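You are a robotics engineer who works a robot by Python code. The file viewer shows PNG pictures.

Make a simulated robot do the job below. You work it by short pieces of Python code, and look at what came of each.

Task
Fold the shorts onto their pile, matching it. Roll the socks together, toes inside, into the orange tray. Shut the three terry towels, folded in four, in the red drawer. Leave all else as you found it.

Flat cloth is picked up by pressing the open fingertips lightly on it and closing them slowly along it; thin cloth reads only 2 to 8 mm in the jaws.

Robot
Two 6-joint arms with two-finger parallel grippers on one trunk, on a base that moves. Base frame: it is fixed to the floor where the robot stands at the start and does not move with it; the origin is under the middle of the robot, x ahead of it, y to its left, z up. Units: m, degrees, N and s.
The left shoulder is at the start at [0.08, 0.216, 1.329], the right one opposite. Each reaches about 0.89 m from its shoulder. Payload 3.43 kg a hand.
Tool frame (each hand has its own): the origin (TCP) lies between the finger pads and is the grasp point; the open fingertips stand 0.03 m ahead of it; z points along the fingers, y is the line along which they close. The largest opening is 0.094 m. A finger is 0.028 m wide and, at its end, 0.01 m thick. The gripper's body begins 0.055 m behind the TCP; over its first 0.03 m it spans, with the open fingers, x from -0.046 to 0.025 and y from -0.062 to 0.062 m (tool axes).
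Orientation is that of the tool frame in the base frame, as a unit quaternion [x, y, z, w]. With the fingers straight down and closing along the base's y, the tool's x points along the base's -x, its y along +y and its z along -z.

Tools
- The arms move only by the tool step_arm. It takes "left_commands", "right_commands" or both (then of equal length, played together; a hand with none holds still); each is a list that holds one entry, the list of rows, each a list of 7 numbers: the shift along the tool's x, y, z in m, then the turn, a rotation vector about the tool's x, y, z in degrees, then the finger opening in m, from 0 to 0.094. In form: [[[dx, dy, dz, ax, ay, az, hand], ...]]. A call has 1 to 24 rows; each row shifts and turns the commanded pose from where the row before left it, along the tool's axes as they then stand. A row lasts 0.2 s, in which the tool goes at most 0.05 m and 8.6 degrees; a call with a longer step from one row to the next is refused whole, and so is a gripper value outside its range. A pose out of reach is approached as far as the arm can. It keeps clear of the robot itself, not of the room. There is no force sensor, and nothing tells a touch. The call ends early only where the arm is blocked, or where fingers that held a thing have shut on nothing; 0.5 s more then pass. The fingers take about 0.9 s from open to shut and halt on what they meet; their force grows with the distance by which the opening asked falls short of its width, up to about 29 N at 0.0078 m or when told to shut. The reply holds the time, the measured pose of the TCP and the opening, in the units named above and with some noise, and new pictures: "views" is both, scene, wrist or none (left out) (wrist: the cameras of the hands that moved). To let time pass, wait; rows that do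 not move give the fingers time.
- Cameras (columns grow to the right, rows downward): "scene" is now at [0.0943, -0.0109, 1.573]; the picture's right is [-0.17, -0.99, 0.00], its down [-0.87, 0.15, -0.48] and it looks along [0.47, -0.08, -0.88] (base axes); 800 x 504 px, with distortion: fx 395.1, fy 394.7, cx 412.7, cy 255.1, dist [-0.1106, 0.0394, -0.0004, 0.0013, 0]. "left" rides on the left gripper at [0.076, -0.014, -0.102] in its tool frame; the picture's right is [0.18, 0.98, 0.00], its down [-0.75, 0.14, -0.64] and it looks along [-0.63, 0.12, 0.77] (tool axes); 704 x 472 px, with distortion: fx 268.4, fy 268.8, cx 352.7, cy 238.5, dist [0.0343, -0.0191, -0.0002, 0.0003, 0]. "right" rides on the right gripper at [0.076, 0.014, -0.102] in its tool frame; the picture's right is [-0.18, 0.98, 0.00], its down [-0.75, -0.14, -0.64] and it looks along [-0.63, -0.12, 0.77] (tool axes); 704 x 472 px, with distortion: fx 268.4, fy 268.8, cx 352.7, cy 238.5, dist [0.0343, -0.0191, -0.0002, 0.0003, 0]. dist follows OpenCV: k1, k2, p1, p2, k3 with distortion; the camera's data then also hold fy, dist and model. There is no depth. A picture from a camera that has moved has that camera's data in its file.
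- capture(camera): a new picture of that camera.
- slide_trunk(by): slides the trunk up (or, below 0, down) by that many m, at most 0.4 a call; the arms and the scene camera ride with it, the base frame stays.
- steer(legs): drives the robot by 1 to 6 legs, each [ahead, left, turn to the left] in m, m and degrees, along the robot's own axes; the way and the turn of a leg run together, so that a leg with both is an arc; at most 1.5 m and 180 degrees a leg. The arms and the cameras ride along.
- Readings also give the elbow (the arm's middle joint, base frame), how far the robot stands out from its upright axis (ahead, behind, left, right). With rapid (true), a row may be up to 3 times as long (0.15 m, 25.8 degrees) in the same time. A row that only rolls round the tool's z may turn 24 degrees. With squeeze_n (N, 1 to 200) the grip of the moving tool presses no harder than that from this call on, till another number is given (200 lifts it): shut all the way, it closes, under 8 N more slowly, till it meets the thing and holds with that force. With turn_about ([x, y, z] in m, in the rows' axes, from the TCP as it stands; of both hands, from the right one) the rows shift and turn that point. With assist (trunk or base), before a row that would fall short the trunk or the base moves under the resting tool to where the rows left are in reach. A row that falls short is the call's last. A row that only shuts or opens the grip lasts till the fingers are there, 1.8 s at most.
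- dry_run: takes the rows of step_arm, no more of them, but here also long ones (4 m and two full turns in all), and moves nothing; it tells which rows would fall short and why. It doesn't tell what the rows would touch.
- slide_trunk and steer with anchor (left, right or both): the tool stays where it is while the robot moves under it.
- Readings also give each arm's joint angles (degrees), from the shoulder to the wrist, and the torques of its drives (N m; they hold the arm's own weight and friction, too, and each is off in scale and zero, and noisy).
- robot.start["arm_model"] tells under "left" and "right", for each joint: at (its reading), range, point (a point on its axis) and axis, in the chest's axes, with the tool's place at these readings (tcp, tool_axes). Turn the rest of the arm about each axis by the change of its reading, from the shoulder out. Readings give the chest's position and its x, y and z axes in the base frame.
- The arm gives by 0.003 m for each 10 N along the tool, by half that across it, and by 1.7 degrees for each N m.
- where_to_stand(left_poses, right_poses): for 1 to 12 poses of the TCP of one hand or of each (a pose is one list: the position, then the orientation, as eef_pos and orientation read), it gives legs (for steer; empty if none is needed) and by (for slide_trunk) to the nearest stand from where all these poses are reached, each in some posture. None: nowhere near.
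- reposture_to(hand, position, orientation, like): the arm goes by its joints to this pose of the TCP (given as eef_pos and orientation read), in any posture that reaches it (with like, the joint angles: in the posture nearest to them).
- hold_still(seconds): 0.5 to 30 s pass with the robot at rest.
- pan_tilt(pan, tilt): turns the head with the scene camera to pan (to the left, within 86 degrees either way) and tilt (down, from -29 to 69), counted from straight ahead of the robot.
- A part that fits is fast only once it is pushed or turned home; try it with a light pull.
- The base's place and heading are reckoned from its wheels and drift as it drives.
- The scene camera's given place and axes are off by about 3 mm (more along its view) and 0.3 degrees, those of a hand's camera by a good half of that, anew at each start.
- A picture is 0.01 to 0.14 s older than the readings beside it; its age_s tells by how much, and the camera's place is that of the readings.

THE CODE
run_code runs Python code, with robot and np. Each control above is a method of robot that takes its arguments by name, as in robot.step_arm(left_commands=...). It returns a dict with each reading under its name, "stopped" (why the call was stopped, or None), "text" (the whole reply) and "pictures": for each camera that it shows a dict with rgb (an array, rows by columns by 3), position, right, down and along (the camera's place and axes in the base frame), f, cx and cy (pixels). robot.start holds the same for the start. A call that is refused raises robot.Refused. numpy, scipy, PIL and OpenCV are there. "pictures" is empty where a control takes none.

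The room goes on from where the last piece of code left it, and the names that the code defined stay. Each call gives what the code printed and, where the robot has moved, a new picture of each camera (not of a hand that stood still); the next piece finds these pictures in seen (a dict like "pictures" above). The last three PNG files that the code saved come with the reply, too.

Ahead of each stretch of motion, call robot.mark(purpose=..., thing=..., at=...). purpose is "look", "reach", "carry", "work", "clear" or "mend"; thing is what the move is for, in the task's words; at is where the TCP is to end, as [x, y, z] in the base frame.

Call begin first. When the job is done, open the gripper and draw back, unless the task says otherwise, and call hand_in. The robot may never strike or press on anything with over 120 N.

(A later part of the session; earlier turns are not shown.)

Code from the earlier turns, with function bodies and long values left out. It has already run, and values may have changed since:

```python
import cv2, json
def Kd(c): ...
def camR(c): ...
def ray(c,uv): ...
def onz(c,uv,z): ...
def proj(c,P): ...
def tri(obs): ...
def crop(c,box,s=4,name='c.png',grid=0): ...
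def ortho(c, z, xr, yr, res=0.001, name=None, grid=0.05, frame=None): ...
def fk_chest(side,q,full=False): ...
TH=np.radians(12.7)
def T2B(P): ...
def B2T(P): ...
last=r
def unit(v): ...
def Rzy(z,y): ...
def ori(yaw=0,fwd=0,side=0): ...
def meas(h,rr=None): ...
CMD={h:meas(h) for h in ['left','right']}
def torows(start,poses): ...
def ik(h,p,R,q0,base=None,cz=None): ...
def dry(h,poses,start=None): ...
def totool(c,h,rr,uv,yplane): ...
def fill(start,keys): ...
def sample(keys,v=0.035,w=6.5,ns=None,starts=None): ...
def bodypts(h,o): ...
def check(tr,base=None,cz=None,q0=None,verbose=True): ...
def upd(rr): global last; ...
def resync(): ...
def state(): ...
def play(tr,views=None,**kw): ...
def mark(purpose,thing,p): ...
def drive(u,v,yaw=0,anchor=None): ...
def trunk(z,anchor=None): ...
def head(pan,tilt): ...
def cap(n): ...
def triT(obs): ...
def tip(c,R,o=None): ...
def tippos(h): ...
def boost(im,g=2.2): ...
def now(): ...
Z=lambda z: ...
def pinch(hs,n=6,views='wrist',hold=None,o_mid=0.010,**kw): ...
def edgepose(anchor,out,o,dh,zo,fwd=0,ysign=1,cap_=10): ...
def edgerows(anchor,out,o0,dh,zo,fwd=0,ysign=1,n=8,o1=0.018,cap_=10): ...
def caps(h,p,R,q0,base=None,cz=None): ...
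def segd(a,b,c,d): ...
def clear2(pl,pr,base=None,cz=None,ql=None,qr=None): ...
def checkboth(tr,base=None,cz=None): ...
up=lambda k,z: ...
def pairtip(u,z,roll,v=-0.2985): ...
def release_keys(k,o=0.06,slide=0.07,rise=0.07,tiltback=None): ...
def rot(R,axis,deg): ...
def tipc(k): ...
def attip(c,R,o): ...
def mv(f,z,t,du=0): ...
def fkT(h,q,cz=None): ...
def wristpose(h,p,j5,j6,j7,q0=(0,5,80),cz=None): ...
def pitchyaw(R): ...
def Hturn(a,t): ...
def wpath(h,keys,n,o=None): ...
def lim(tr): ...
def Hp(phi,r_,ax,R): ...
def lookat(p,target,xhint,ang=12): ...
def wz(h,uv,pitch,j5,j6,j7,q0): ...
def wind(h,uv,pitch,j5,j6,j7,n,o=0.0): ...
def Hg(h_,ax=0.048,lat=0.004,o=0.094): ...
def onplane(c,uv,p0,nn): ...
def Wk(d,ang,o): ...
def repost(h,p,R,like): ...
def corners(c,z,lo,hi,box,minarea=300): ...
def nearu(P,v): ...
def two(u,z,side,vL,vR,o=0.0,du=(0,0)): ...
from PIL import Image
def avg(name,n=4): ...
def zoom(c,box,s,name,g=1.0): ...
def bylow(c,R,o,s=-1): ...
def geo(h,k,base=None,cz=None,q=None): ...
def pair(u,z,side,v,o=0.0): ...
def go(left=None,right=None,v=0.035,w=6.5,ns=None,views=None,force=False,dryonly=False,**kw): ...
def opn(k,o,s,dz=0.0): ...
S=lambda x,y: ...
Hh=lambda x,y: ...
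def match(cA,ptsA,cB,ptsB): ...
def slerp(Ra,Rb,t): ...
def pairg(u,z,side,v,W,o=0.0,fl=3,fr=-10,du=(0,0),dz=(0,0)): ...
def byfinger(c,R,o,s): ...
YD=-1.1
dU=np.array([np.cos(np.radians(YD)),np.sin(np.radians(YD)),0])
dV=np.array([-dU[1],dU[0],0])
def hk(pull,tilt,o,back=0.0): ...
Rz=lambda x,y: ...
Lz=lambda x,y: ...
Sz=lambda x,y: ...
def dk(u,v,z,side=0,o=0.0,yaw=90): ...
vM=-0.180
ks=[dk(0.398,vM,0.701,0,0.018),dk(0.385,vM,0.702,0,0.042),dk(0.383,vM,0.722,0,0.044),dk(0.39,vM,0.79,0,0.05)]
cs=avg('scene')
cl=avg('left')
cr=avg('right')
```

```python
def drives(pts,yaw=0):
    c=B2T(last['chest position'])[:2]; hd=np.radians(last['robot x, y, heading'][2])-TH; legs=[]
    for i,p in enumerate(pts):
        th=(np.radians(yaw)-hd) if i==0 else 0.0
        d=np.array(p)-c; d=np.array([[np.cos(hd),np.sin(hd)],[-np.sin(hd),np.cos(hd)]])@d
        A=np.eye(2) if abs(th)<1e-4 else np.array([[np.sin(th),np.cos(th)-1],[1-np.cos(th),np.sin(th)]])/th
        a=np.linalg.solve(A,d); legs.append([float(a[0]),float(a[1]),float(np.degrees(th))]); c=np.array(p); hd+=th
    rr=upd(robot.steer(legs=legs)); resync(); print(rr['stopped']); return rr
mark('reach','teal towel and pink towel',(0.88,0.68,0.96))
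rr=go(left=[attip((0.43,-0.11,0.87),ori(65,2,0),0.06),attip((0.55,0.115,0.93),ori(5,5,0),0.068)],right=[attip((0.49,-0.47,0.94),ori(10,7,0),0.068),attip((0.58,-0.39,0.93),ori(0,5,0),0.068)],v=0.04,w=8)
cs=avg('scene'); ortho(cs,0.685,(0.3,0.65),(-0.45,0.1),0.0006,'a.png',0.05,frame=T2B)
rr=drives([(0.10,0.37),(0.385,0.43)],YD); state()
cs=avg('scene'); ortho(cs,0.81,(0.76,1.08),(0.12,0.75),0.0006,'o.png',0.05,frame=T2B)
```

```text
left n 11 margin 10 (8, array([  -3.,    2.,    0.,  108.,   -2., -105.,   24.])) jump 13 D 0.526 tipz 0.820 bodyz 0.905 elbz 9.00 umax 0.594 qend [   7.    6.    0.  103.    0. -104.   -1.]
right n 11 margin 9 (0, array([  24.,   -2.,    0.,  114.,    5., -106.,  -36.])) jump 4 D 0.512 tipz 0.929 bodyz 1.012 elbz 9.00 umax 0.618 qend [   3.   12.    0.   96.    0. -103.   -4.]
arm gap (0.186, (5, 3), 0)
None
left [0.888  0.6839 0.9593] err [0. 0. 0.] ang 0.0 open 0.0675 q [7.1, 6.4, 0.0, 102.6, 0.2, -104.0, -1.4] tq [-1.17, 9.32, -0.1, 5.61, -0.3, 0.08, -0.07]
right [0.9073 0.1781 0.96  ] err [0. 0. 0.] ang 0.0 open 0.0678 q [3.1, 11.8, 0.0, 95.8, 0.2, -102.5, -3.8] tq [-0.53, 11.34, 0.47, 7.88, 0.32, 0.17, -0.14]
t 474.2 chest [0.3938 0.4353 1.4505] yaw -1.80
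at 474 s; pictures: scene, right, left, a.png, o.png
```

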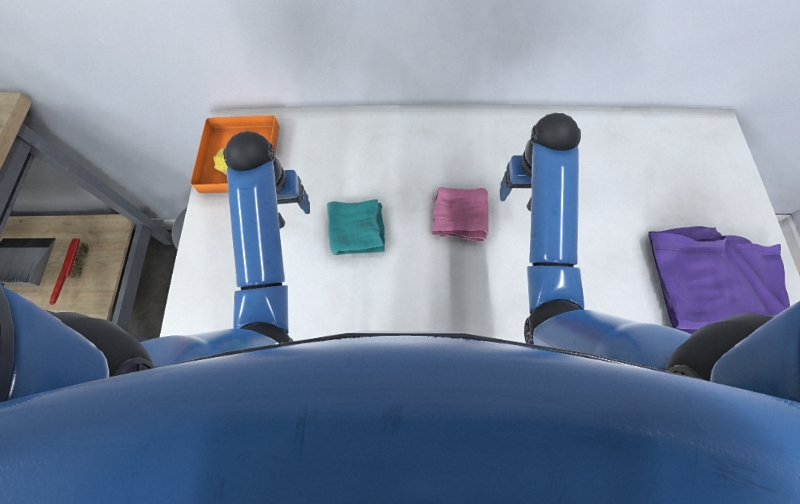

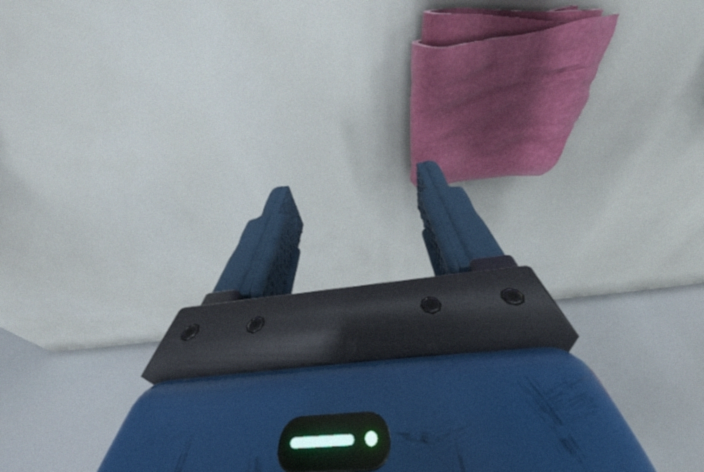

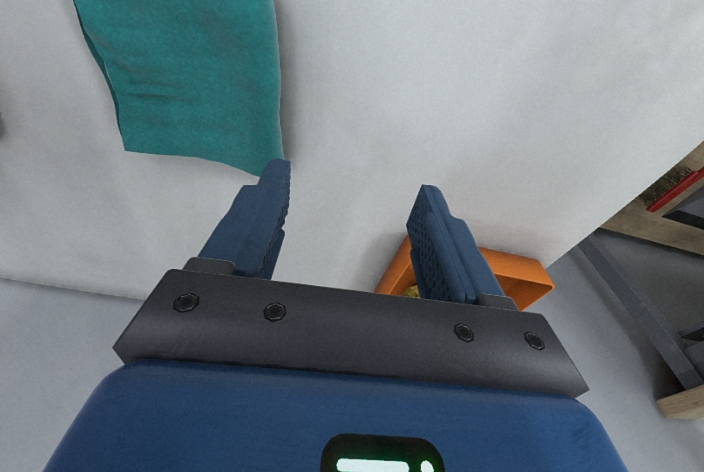

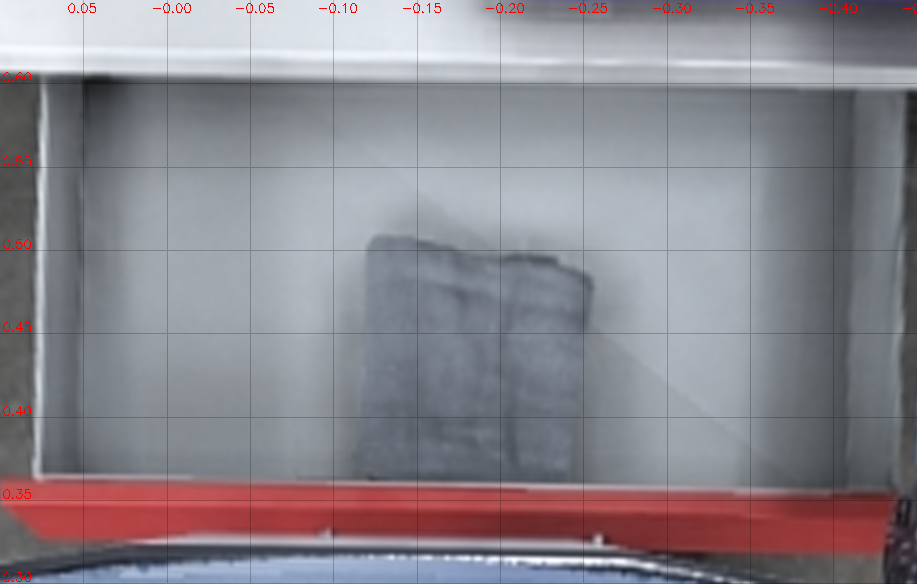

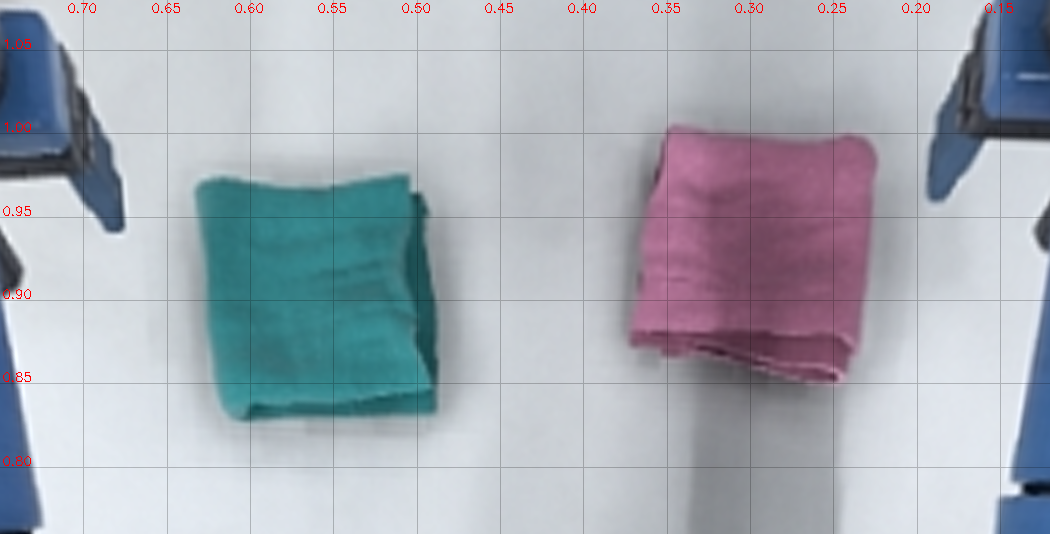

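```python
cl=avg('left'); cr=avg('right')
print(B2T(onz(cl,(279,60),0.812)),B2T(onz(cr,(411,110),0.812)))
oL=unit([-0.12,1,0]); oR=unit([-0.09,-1,0])
aL=np.array([0.901,0.624,0])-0.038*oL; aR=np.array([0.929,0.231,0])-0.039*oR
kL=edgepose(aL,oL,0.068,0.011,0.7975,ysign=1,cap_=15); kR=edgepose(aR,oR,0.068,0.011,0.7975,ysign=-1,cap_=15)
mark('reach','teal towel and pink towel',kL[0])
rr=go(left=[up(kL,0.04),kL],right=[up(kR,0.04),kR],v=[0.03,0.015])
tr={'left':edgerows(aL,oL,0.068,0.011,0.7975,ysign=1,n=7,o1=0.026,cap_=15),'right':edgerows(aR,oR,0.068,0.011,0.7975,ysign=-1,n=7,o1=0.026,cap_=15)}
assert check(tr)
rr=play(tr,'both'); state()
```

```text
[0.8673 0.6184 0.812 ] [0.9178 0.2285 0.812 ]
left n 7 margin 15 (0, array([   5.,    7.,    0.,   97.,    2., -100.,    2.])) jump 5 D 0.588 tipz 0.796 bodyz 0.877 elbz 1.10 umax 0.954 qend [  3.  11.   0.  74.   9. -84.   5.]
right n 7 margin 16 (0, array([  1.,  13.,   0.,  89.,   2., -99.,  -1.])) jump 6 D 0.620 tipz 0.796 bodyz 0.877 elbz 1.11 umax 0.982 qend [  0.  19.   0.  62.   9. -81.   1.]
arm gap (0.279, (3, 3), 3)
left n 9 margin 32 (0, array([  3.,  11.,   0.,  73.,  10., -83.,   4.])) jump 2 D 0.595 tipz 0.795 bodyz 0.867 elbz 1.10 umax 0.955 qend [  3.  11.   0.  72.  15. -82.   3.]
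right n 9 margin 34 (0, array([  0.,  19.,   0.,  62.,  10., -81.,   1.])) jump 2 D 0.627 tipz 0.795 bodyz 0.867 elbz 1.12 umax 0.982 qend [  1.  19.   0.  60.  15. -79.  -0.]
left [0.9047 0.6062 0.8378] err [ 1.6 -0.2  7.8] ang 0.7 open 0.01 q [3.5, 10.9, 0.0, 73.6, 15.3, -82.9, 3.2] tq [-1.04, 4.71, -0.18, 0.69, -1.25, 0.07, 0.0]
right [0.9321 0.2507 0.8373] err [1.4 1.1 7.3] ang 0.7 open 0.0152 q [0.6, 19.2, 0.0, 61.6, 15.7, -80.3, -0.4] tq [0.51, 5.46, 0.1, 3.32, -0.85, 0.04, -0.1]
t 478.6 chest [0.3908 0.4356 1.4505] yaw -1.80
at 479 s; pictures: scene, right, left
```

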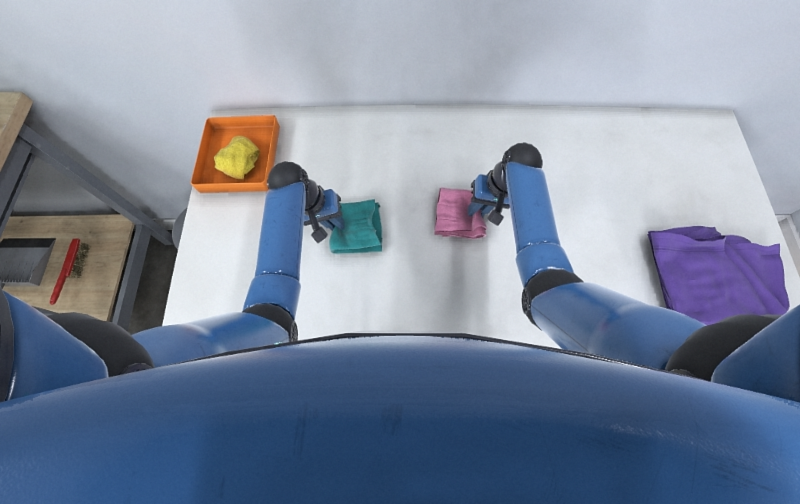

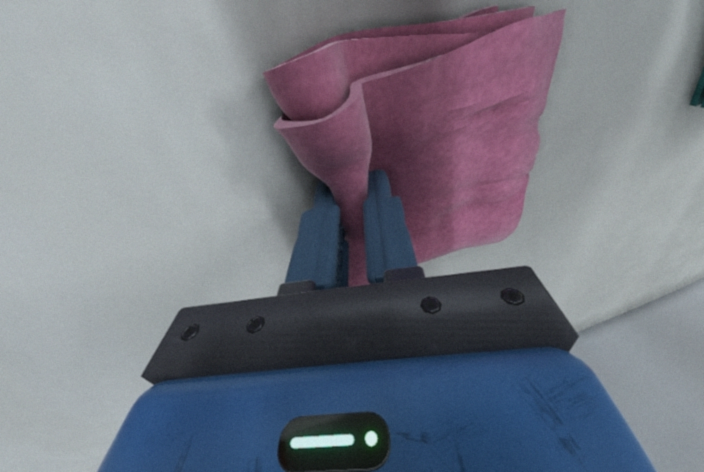

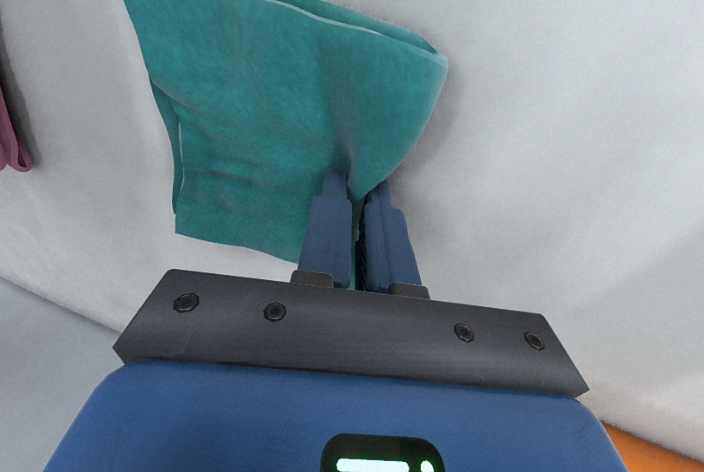

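```python
mark('carry','teal towel and pink towel',(0.83,0.585,1.0))
kl=[attip((0.90,0.588,0.85),ori(7,1,-12),0.0),attip((0.89,0.582,0.925),ori(15,3,-6),0.0),attip((0.86,0.583,0.96),ori(50,5,-8),0.0),attip((0.83,0.583,0.968),ori(88,0,-12),0.0)]
kr=[attip((0.928,0.269,0.85),ori(-5,1,12),0.0),attip((0.912,0.276,0.925),ori(-15,3,6),0.0),attip((0.87,0.275,0.96),ori(-50,5,8),0.0),attip((0.825,0.272,0.968),ori(-92,0,12),0.0)]
rr=go(left=kl,right=kr,v=0.03,views='both'); state()
cs=avg('scene'); zoom(cs,(180,105,295,200),8,'a.png')
```

```text
left n 17 margin 9 (10, array([  -8.,    1.,    0.,  115.,   -0., -106.,   64.])) jump 7 D 0.572 tipz 0.826 bodyz 0.897 elbz 1.09 umax 0.952 qend [ -10.   -4.    0.  121.   -2. -105.   99.]
right n 17 margin 10 (13, array([ -11.,    0.,    0.,  116.,   -1., -105.,   82.])) jump 8 D 0.606 tipz 0.826 bodyz 0.897 elbz 1.09 umax 0.980 qend [ -12.   -3.    0.  120.   -3. -105.  101.]
arm gap (0.11, (5, 5), 14)
left [0.8242 0.5841 0.9977] err [0.4 0.9 0.4] ang 0.2 open 0.009 q [-9.8, -4.8, 0.0, 122.0, -2.0, -105.2, 99.1] tq [-1.35, 6.09, -0.05, 5.61, -0.41, 0.34, 0.11]
right [0.8191 0.2726 0.9973] err [ 0.3  0.4 -0. ] ang 0.3 open 0.0123 q [-12.6, -3.5, 0.0, 120.5, -3.0, -105.3, 101.4] tq [-0.31, 6.42, 0.02, 8.23, 0.16, 0.46, 0.03]
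t 482.5 chest [0.3945 0.4356 1.4505] yaw -1.80
at 484 s; pictures: scene, right, left, a.png
```

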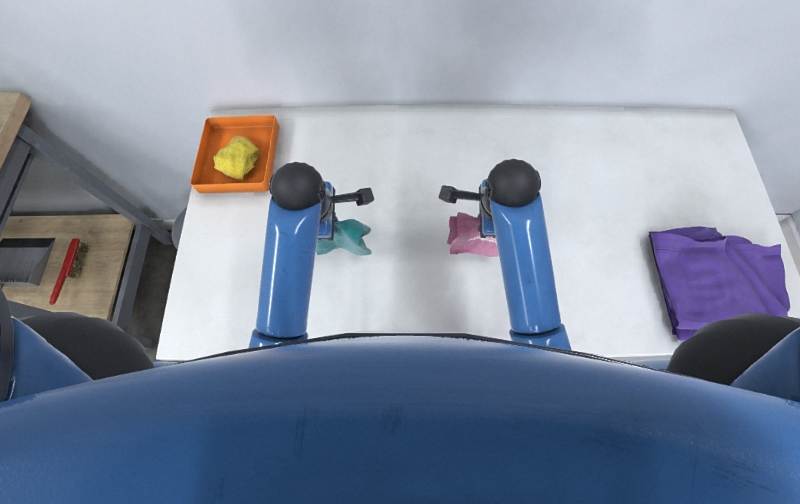

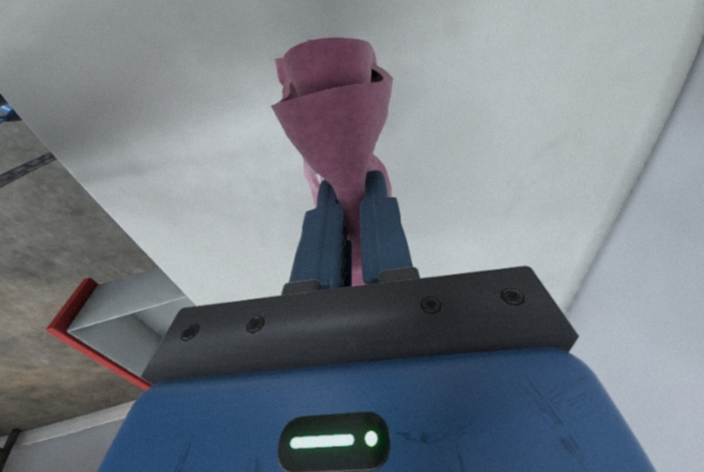

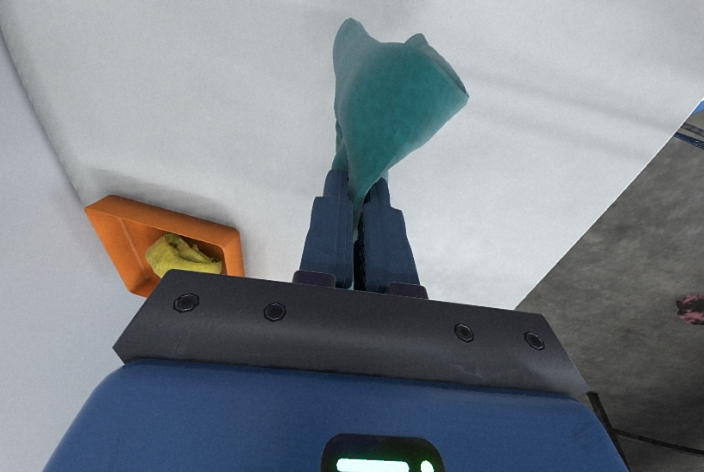

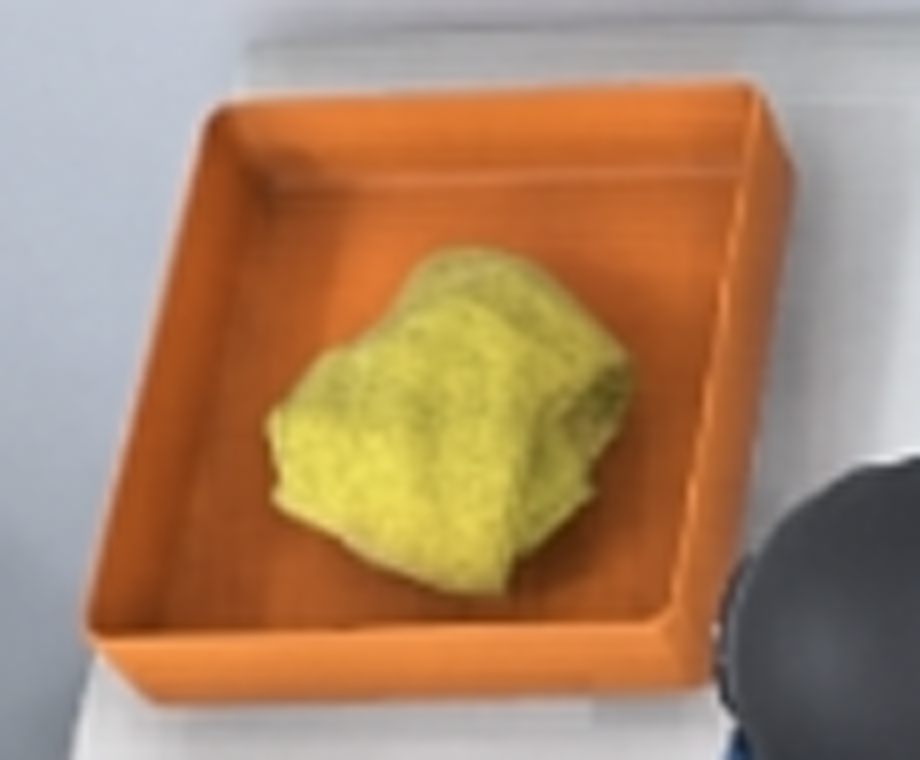

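```python
cl=avg('left'); zoom(cl,(120,210,250,290),8,'b.png',1.3)
mark('carry','teal towel and pink towel',(0.49,-0.03,1.0))
rr=drives([(0.10,0.39),(0.06,-0.178)],YD); state()
cs=avg('scene'); ortho(cs,0.67,(0.28,0.68),(-0.48,0.12),0.0006,'o.png',0.05,frame=T2B)
```

```text
None
left [ 0.4947 -0.0242  0.9969] err [0. 0. 0.] ang 0.0 open 0.009 q [-9.8, -4.9, 0.0, 121.9, -2.0, -105.2, 99.1] tq [-0.99, 6.31, -0.22, 5.48, -0.27, 0.28, 0.11]
right [ 0.4933 -0.3354  0.9971] err [0. 0. 0.] ang 0.0 open 0.0123 q [-12.6, -3.5, 0.0, 120.5, -3.0, -105.3, 101.3] tq [-0.46, 6.41, -0.07, 7.81, 0.13, 0.35, 0.02]
t 489.9 chest [ 0.0673 -0.177   1.4505] yaw -1.30
at 490 s; pictures: scene, right, left, b.png, o.png
```

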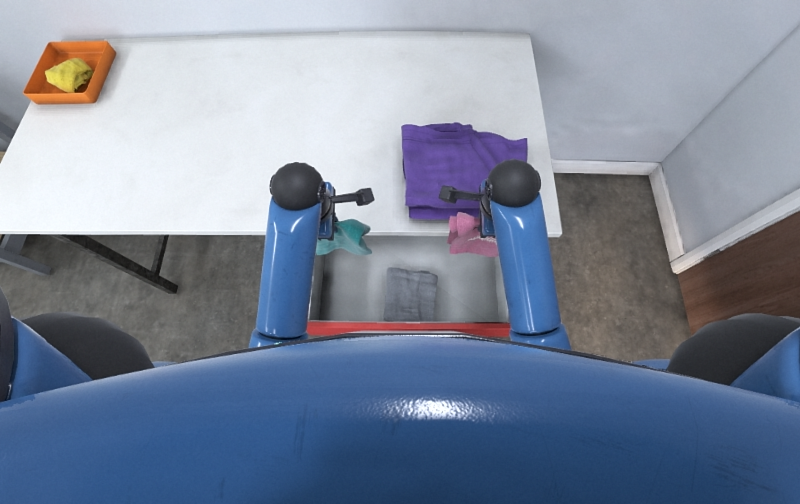

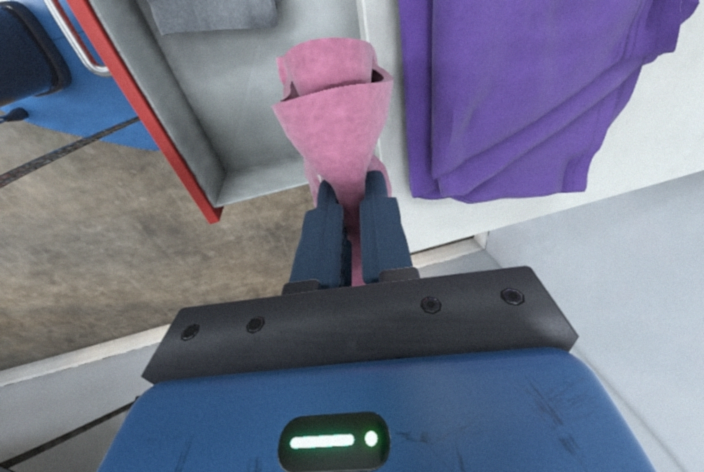

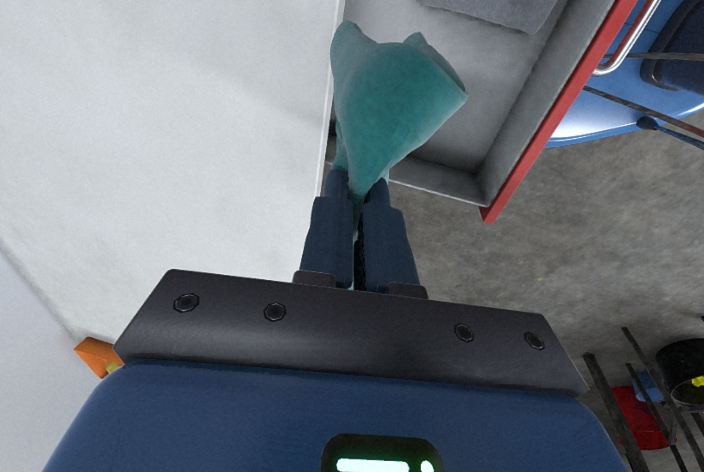

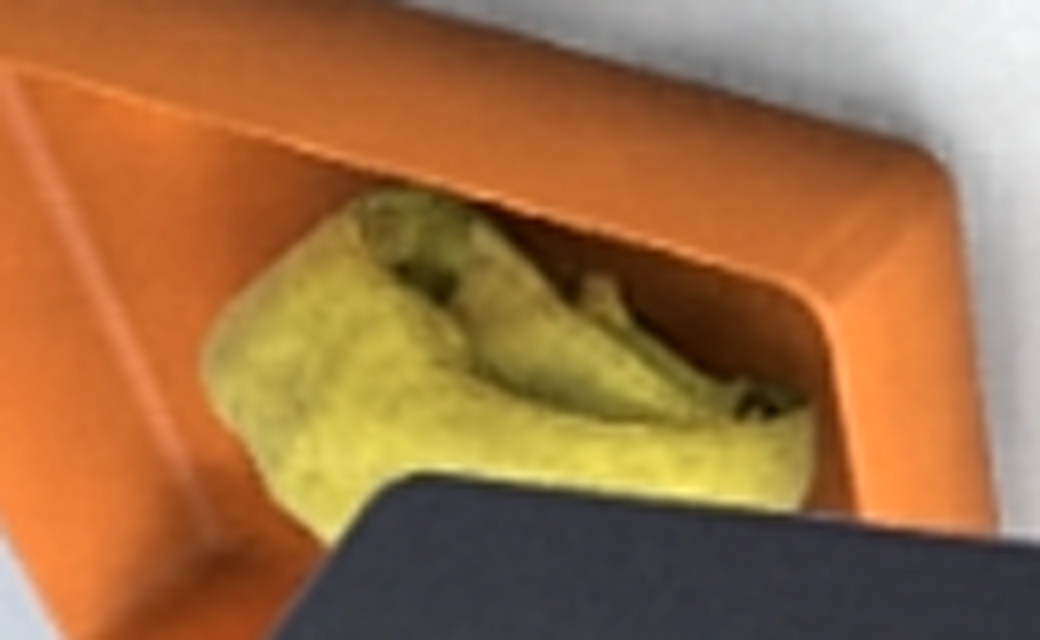

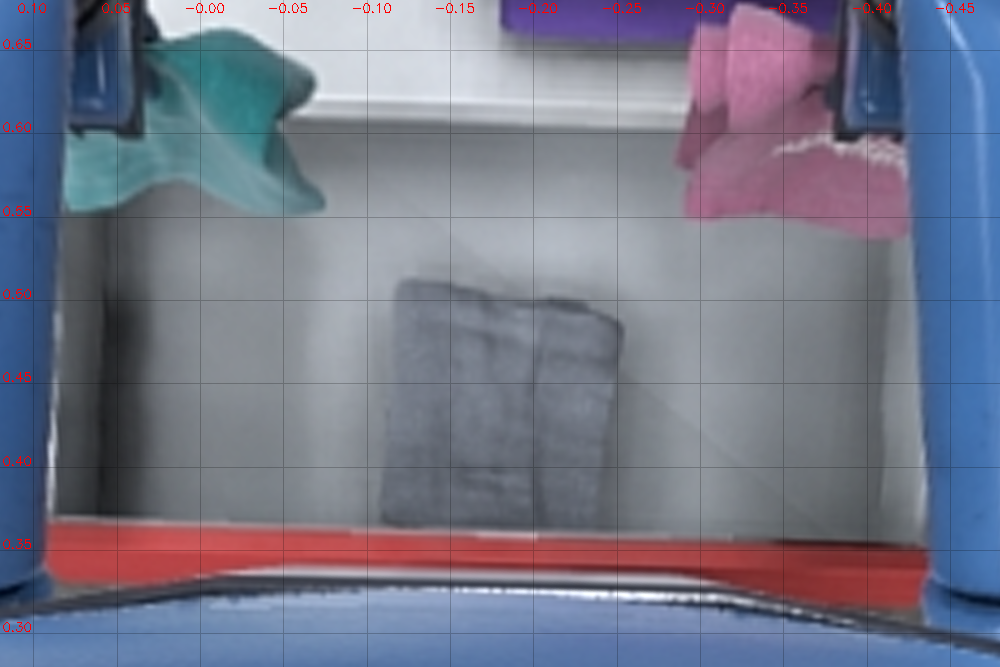

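```python
vLs,vRs=-0.027,-0.332; uL,uR=0.004,-0.002
path=[(0.508,0.90,-6),(0.516,0.83,-3),(0.526,0.80,-3),(0.523,0.782,-4),(0.505,0.768,-5),(0.465,0.746,-5),(0.429,0.722,-2),(0.405,0.706,0)]
kl=[dk(u+uL,vLs,z,s) for u,z,s in path]; kr=[dk(u+uR,vRs,z,-s,yaw=-90) for u,z,s in path]
mark('carry','teal towel and pink towel',kl[-1][0])
rr=go(left=kl,right=kr,v=[0.03,0.03]+[0.02]*6,views='both'); state()
```

```text
left n 15 margin 12 (0, array([ -10.,   -4.,    0.,  116.,   -2., -103.,   99.])) jump 6 D 0.574 tipz 0.706 bodyz 0.791 elbz 9.00 umax 0.587 qend [-12.  -9.   0.  79.  -0. -70. 102.]
right n 15 margin 12 (0, array([ -12.,   -3.,    0.,  115.,   -2., -103.,  102.])) jump 6 D 0.576 tipz 0.706 bodyz 0.791 elbz 9.00 umax 0.581 qend [-15.  -8.   0.  78.   0. -69. 105.]
arm gap (0.105, (5, 5), 1)
left [ 0.4087 -0.0258  0.736 ] err [-0.3 -0.5  0. ] ang 0.2 open 0.009 q [-12.0, -9.0, 0.0, 78.6, -0.1, -69.6, 102.3] tq [-1.3, 4.49, -0.12, 4.97, -0.26, -0.26, 0.0]
right [ 0.4027 -0.3314  0.7357] err [-0.3 -1.3 -0.3] ang 0.1 open 0.0123 q [-15.3, -8.4, 0.0, 77.9, -0.1, -69.4, 105.0] tq [-0.43, 4.03, 0.21, 6.74, 0.3, -0.14, -0.09]
t 493.4 chest [ 0.0671 -0.1787  1.4505] yaw -1.30
at 494 s; pictures: scene, right, left
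```

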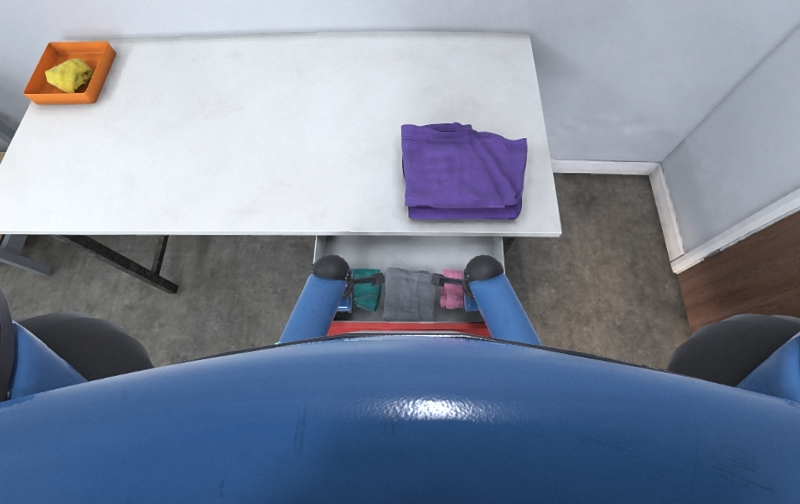

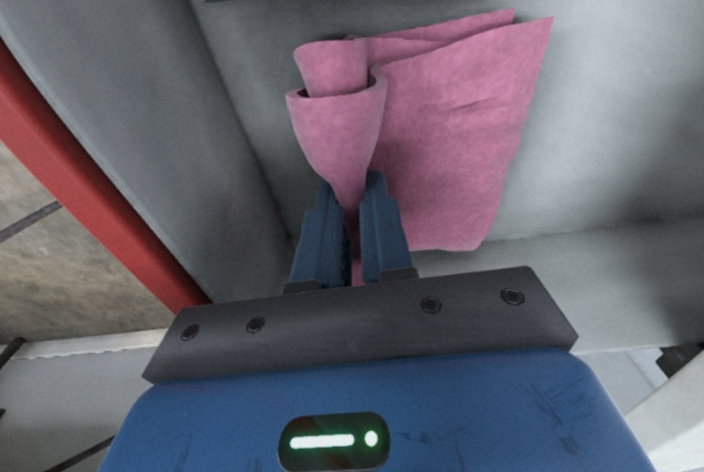

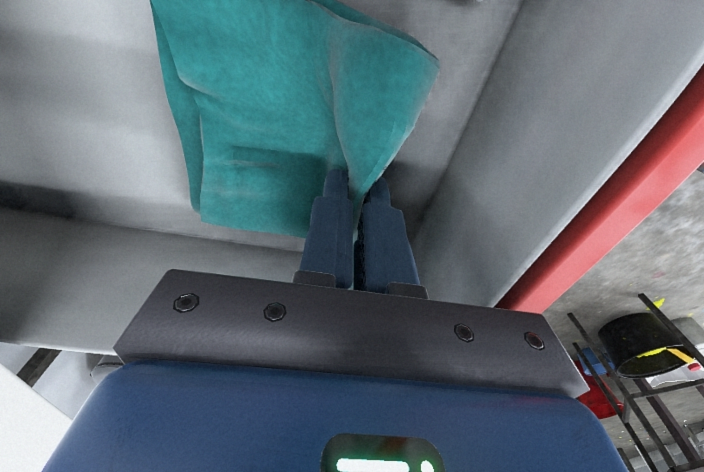

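```python
mark('clear','teal towel and pink towel',(0.42,0.10,0.92))
path=[(0.401,0.701,0.019),(0.388,0.702,0.043),(0.386,0.722,0.045),(0.392,0.79,0.05)]
kl=[dk(u+uL,vLs,z,0,o) for u,z,o in path]+[attip((0.41,0.10,0.86),ori(65,0,0),0.06)]
kr=[dk(u+uR,vRs,z,0,o+0.002,yaw=-90) for u,z,o in path]+[attip((0.36,-0.40,0.85),ori(-55,0,0),0.05)]
rr=go(left=kl,right=kr,ns=[2,3,2,2,None],views='both'); state()
cs=avg('scene',6); cl=avg('left'); cr=avg('right'); ortho(cs,0.685,(0.30,0.62),(-0.45,0.10),0.0005,'o.png',0.05,frame=T2B)
```

```text
left n 15 margin 18 (14, array([ 15., -14.,   0., 112.,   0., -97.,  51.])) jump 12 D 0.577 tipz 0.701 bodyz 0.786 elbz 9.00 umax 0.486 qend [ 15. -14.   0. 112.   0. -97.  51.]
right n 15 margin 21 (13, array([ -5., -20.,   0., 114.,  -0., -94.,  65.])) jump 11 D 0.579 tipz 0.701 bodyz 0.786 elbz 9.00 umax 0.464 qend [ -0. -22.   0. 116.  -0. -94.  54.]
arm gap (0.105, (5, 5), 0)
left [0.4094 0.0998 0.8902] err [-0.6 -0.2  0.2] ang 0.3 open 0.06 q [15.2, -14.3, 0.0, 111.9, -0.2, -97.7, 50.9] tq [-1.61, 3.18, -0.01, 5.55, -0.34, 0.09, -0.06]
right [ 0.359  -0.4009  0.8798] err [-1.  -0.9 -0.2] ang 0.4 open 0.0515 q [0.0, -22.0, 0.0, 115.8, 0.0, -93.9, 53.3] tq [0.26, -0.47, -0.22, 8.4, 0.33, 0.11, -0.05]
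t 498.3 chest [ 0.0667 -0.1782  1.4505] yaw -1.30
at 498 s; pictures: scene, right, left, o.png
```

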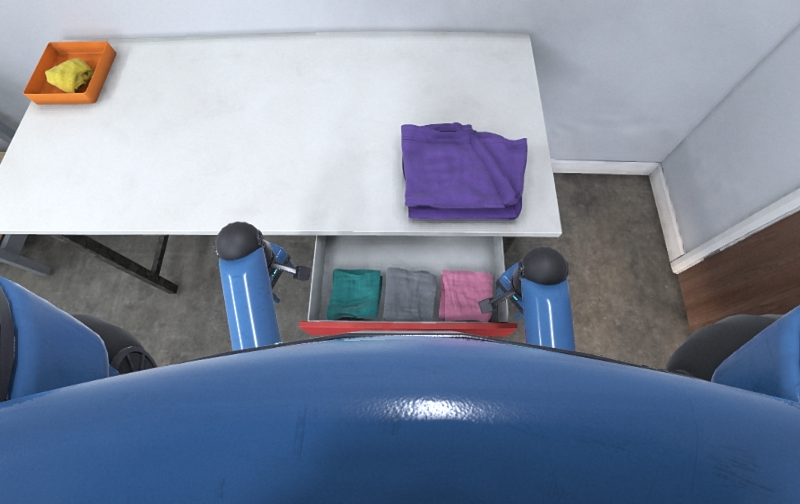

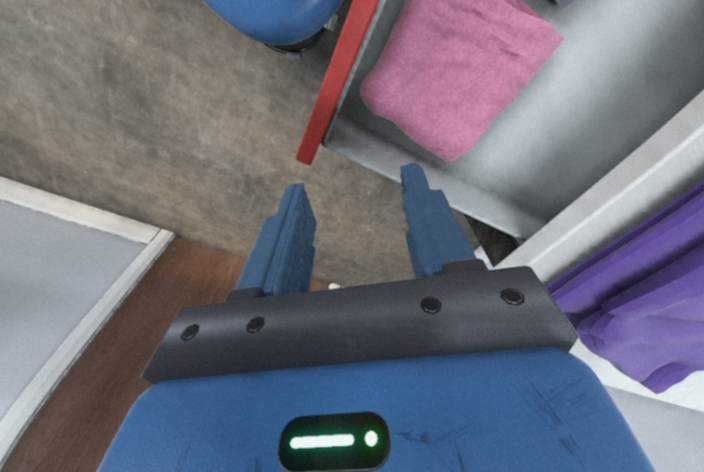

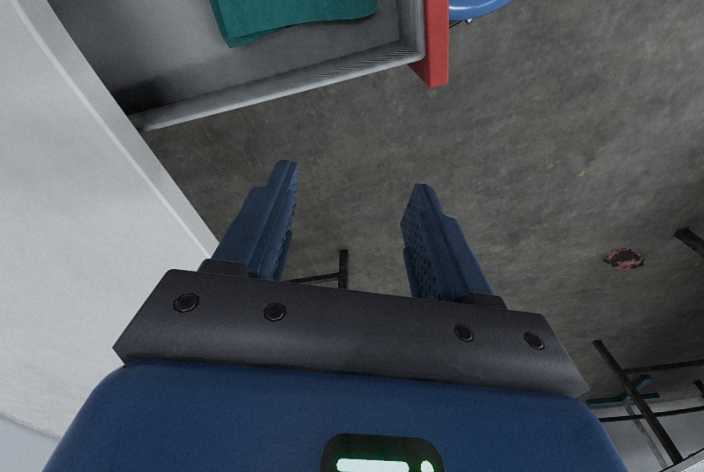

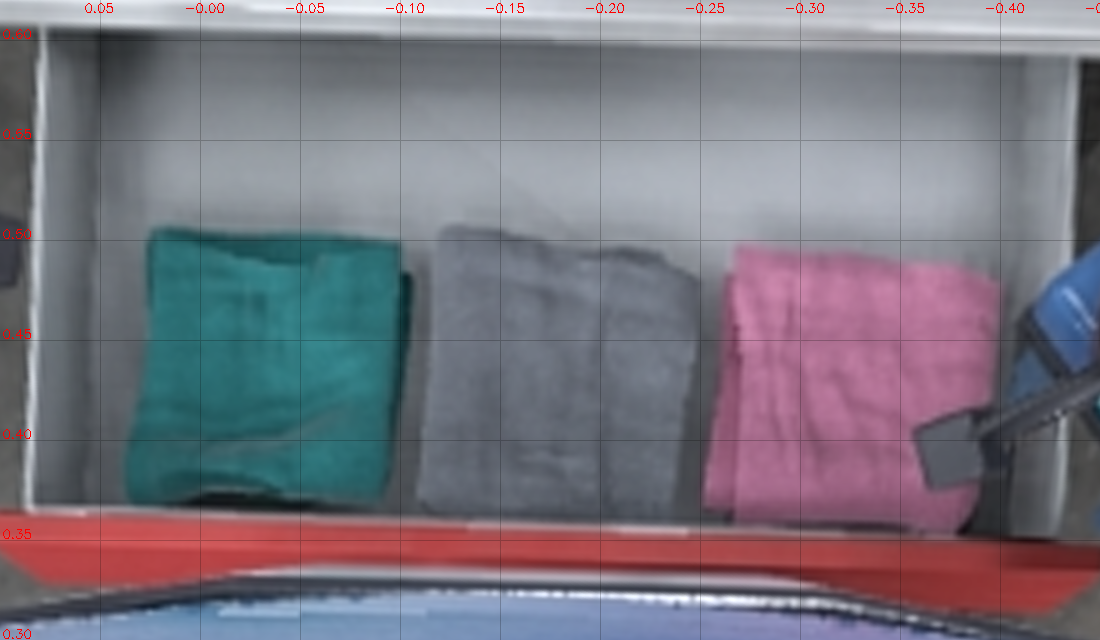

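```python
zoom(cs,(290,305,530,345),5,'a.png')
print('R',B2T(onz(cr,(297,160),0.768)),B2T(onz(cr,(310,164),0.768)),'L',B2T(onz(cl,(449,84),0.768)),B2T(onz(cl,(431,87),0.768)))
print(B2T(onz(cs,(299,325.5),0.768)),B2T(onz(cs,(518,327),0.768)))
bar0=np.array([0.5325,-0.230,0.706]); 
def hk2(pull,tilt,o,back=0.0,fwd=0):
    R=ori(-90+YD,fwd,tilt); return (bar0-pull*dU-(0.010+back)*R[:,2],R,o)
tr=go(right=[hk2(0.245,6,0.036,0.10),hk2(0.249,8,0.034,0.045),hk2(0.249,10,0.034),hk2(0.16,22,0),hk2(0.08,32,0),hk2(0,35,0)],dryonly=True)
```

```text
R [ 0.3232 -0.4355  0.768 ] [ 0.3341 -0.4343  0.768 ] L [0.3314 0.0825 0.768 ] [0.3442 0.0811 0.768 ]
[0.3358 0.084  0.768 ] [ 0.3207 -0.4321  0.768 ]
right n 19 margin 16 (10, array([-60., -16.,   0.,  80., -12., -58., 156.])) jump 18 D 0.651 tipz 0.681 bodyz 0.724 elbz 9.00 umax 0.552 qend [-33.   6.   0.  49. -38. -30. 153.]
arm gap (0.172, (5, 5), 6)
at 498 s; pictures: scene, a.png
```

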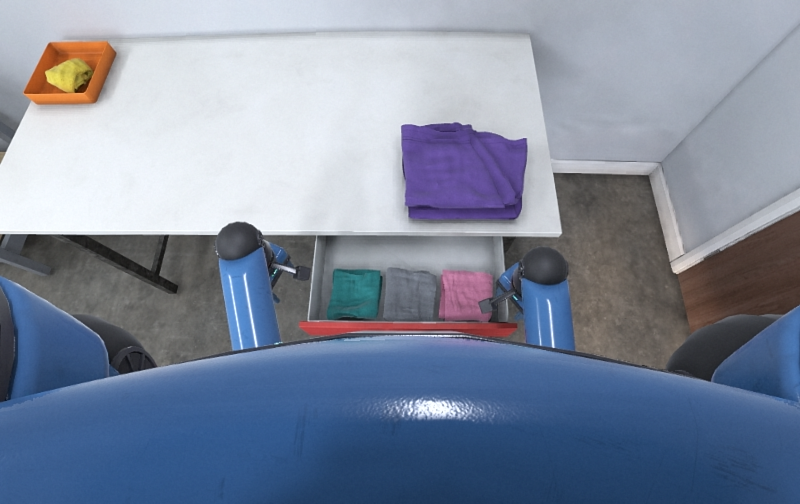

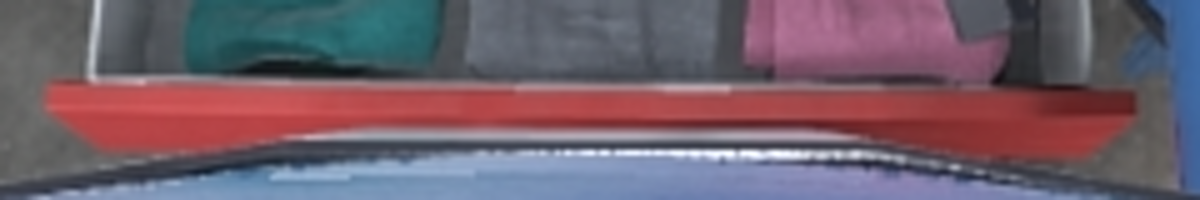

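```python
bar0=np.array([0.532,-0.226,0.706])
mark('reach','red drawer',hk2(0.249,10,0)[0])
rr=go(right=[hk2(0.24,6,0.038,0.10),hk2(0.249,9,0.036,0.042)],views='wrist'); state()
cr=avg('right'); im=cr['rgb'].copy()
pts=proj(cr,T2B(np.array([bar0-0.249*dU+dV*s for s in np.linspace(-0.025,0.105,8)])))
for p_ in pts: cv2.circle(im,(int(round(p_[0])),int(round(p_[1]))),2,(0,255,0),-1)
Image.fromarray(cv2.resize(im[0:300,200:520],None,fx=3,fy=3)).save('a.png')
```

```text
right n 9 margin 18 (8, array([-61., -20.,   0.,  91.,  -9., -67., 154.])) jump 18 D 0.531 tipz 0.723 bodyz 0.802 elbz 9.00 umax 0.419 qend [-61. -20.   0.  91.  -9. -67. 154.]
arm gap (0.166, (5, 5), 5)
left [0.4095 0.0991 0.8901] err [-0.5 -0.9  0.1] ang 0.5 open 0.06 q [15.0, -14.3, 0.0, 111.8, -0.4, -97.6, 51.2] tq [-1.43, 3.4, -0.04, 5.41, -0.3, -0.04, -0.04]
right [ 0.2742 -0.2215  0.7572] err [-0.7 -0.4 -0.2] ang 0.3 open 0.0355 q [-61.4, -19.7, 0.0, 91.0, -8.5, -66.9, 154.1] tq [-0.19, 0.09, 0.0, 7.4, 0.05, 0.07, -0.14]
t 501.5 chest [ 0.0666 -0.1787  1.4505] yaw -1.30
at 502 s; pictures: scene, right, a.png
```

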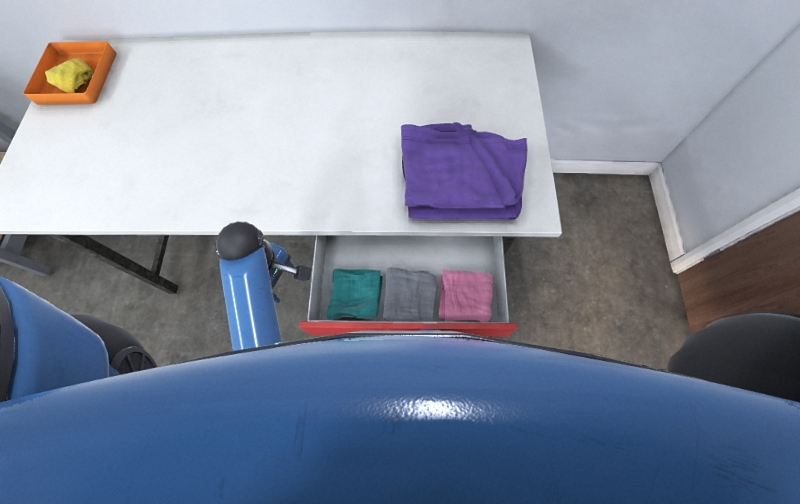

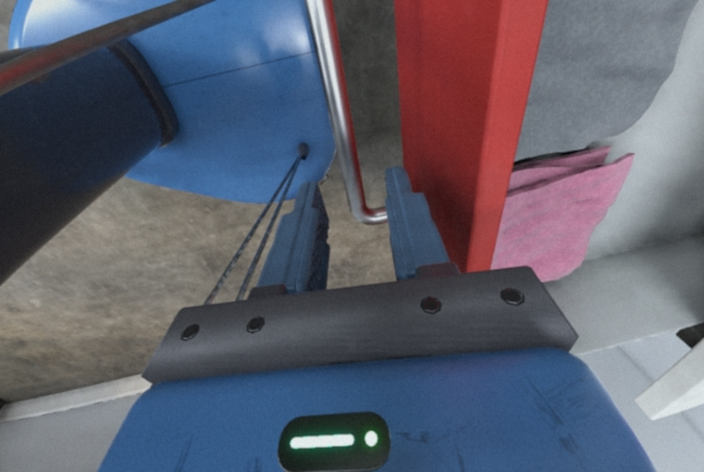

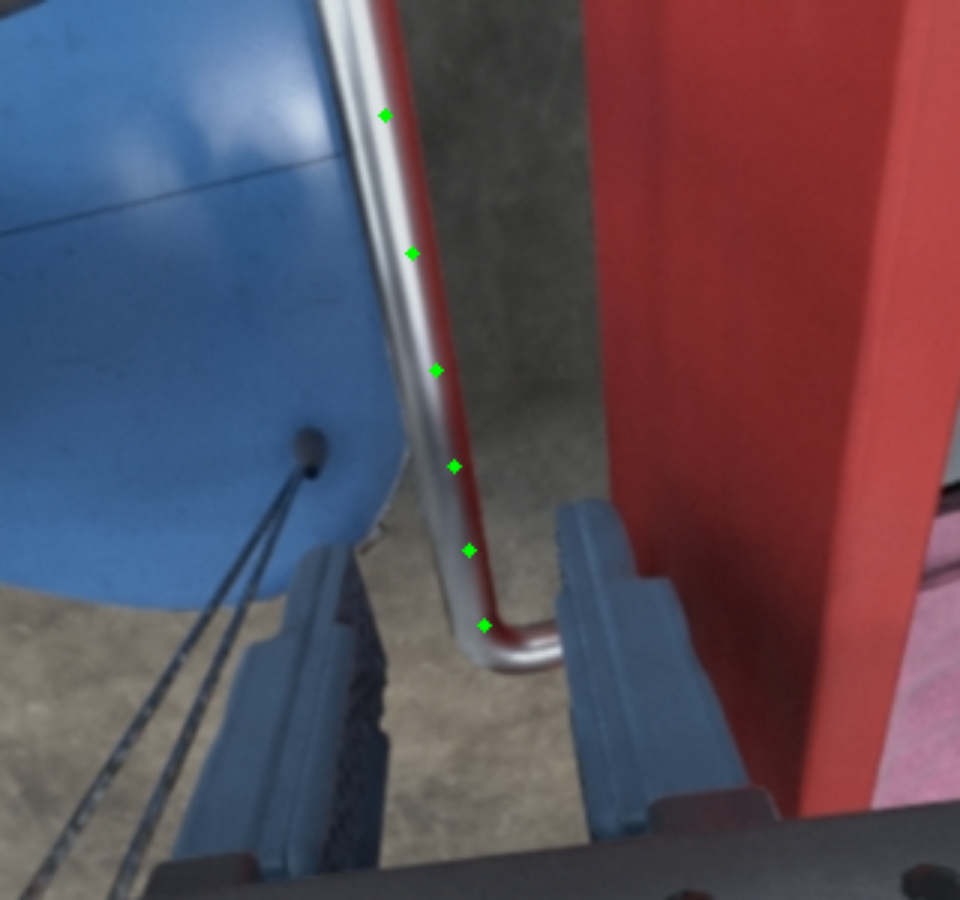

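```python
rr=go(right=[hk2(0.2495,10,0.034)],v=0.018)
rr=pinch(['right'],n=2,views=None,o_mid=0.016); print(meas('right')[2])
assert 0.005<meas('right')[2]<0.016
mark('work','red drawer',hk2(0,35,0)[0])
rr=go(right=[hk2(0.23,12,0),hk2(0.16,22,0),hk2(0.08,32,0),hk2(0.02,35,0),hk2(-0.004,35,0)],v=[0.01,0.02,0.02,0.016,0.007],views='both'); state()
```

```text
right n 3 margin 17 (2, array([-61., -16.,   0.,  80., -10., -59., 155.])) jump 4 D 0.571 tipz 0.682 bodyz 0.759 elbz 9.00 umax 0.333 qend [-61. -16.   0.  80. -10. -59. 155.]
arm gap (0.207, (5, 5), 0)
0.0118
right n 17 margin 16 (9, array([-42.,  -3.,   0.,  61., -35., -38., 156.])) jump 3 D 0.653 tipz 0.684 bodyz 0.724 elbz 9.00 umax 0.556 qend [-34.   7.   0.  47. -39. -30. 153.]
arm gap (0.204, (5, 2), 10)
left [0.4074 0.0988 0.8913] err [-2.6 -1.2  1.3] ang 0.4 open 0.06 q [15.0, -14.4, 0.0, 112.0, -0.4, -97.7, 51.2] tq [-1.47, 3.31, -0.26, 5.59, -0.31, -0.05, -0.07]
right [ 0.5202 -0.2288  0.7129] err [-10.   -2.8  -1.3] ang 0.7 open 0.0118 q [-34.1, 6.3, 0.0, 48.7, -37.5, -31.2, 152.4] tq [0.81, 16.92, 0.07, 10.86, -0.95, 1.97, -0.18]
t 507.4 chest [ 0.0638 -0.179   1.4505] yaw -1.30
at 507 s; pictures: scene, right
```

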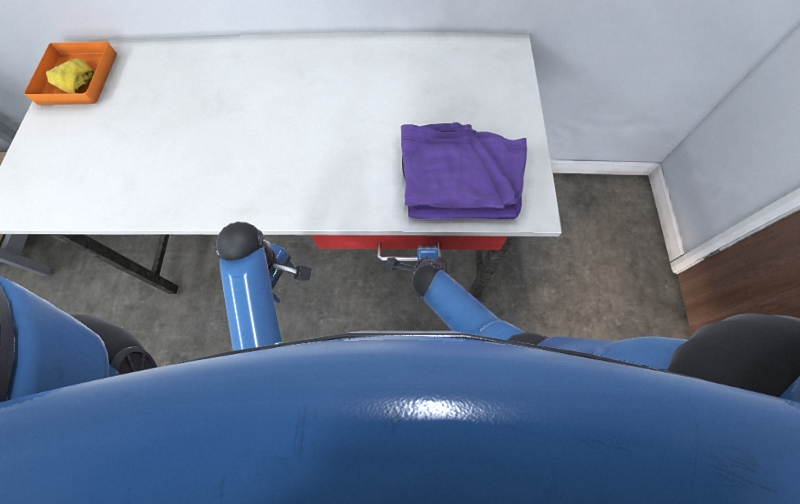

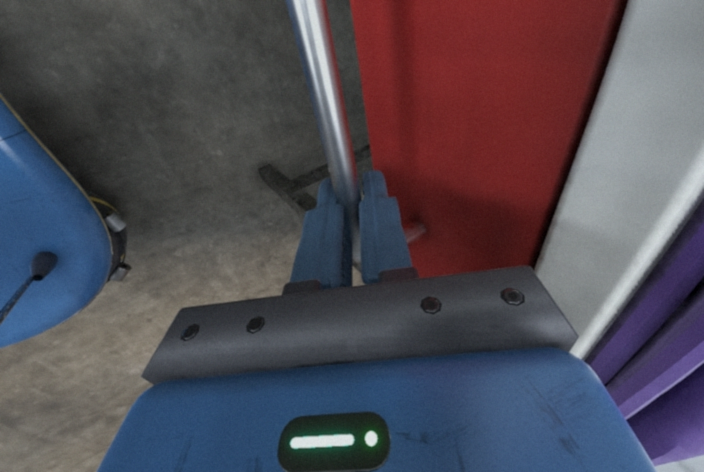

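```python
def push_to(pull):
    k=hk2(pull,35,0.0); rr=upd(robot.step_arm(right_commands=[torows(CMD['right'],[((CMD['right'][0]+k[0])/2,k[1],0.0),k])])); CMD['right']=k
    print(pull,meas('right')[0].round(4),((meas('right')[0]-k[0])*1000).round(1),rr['stopped'],np.round(last['right_joint torques'],1),meas('right')[2])
    return meas('right')[0][0]
u0=meas('right')[0][0]
u1=push_to(-0.012)
if u1-u0>0.004:
    u2=push_to(-0.017)
```

```text
-0.012 [ 0.5272 -0.229   0.7128] [-11.1  -2.9  -1.4] None [ 2.  19.7 -0.1 11.8 -1.2  2.1 -0.3] 0.0118
-0.017 [ 0.5272 -0.2289  0.7128] [-16.1  -2.7  -1.4] None [ 4.7 24.6  0.5 13.  -1.8  2.5 -0.3] 0.0118
at 509 s; pictures: scene, right
```

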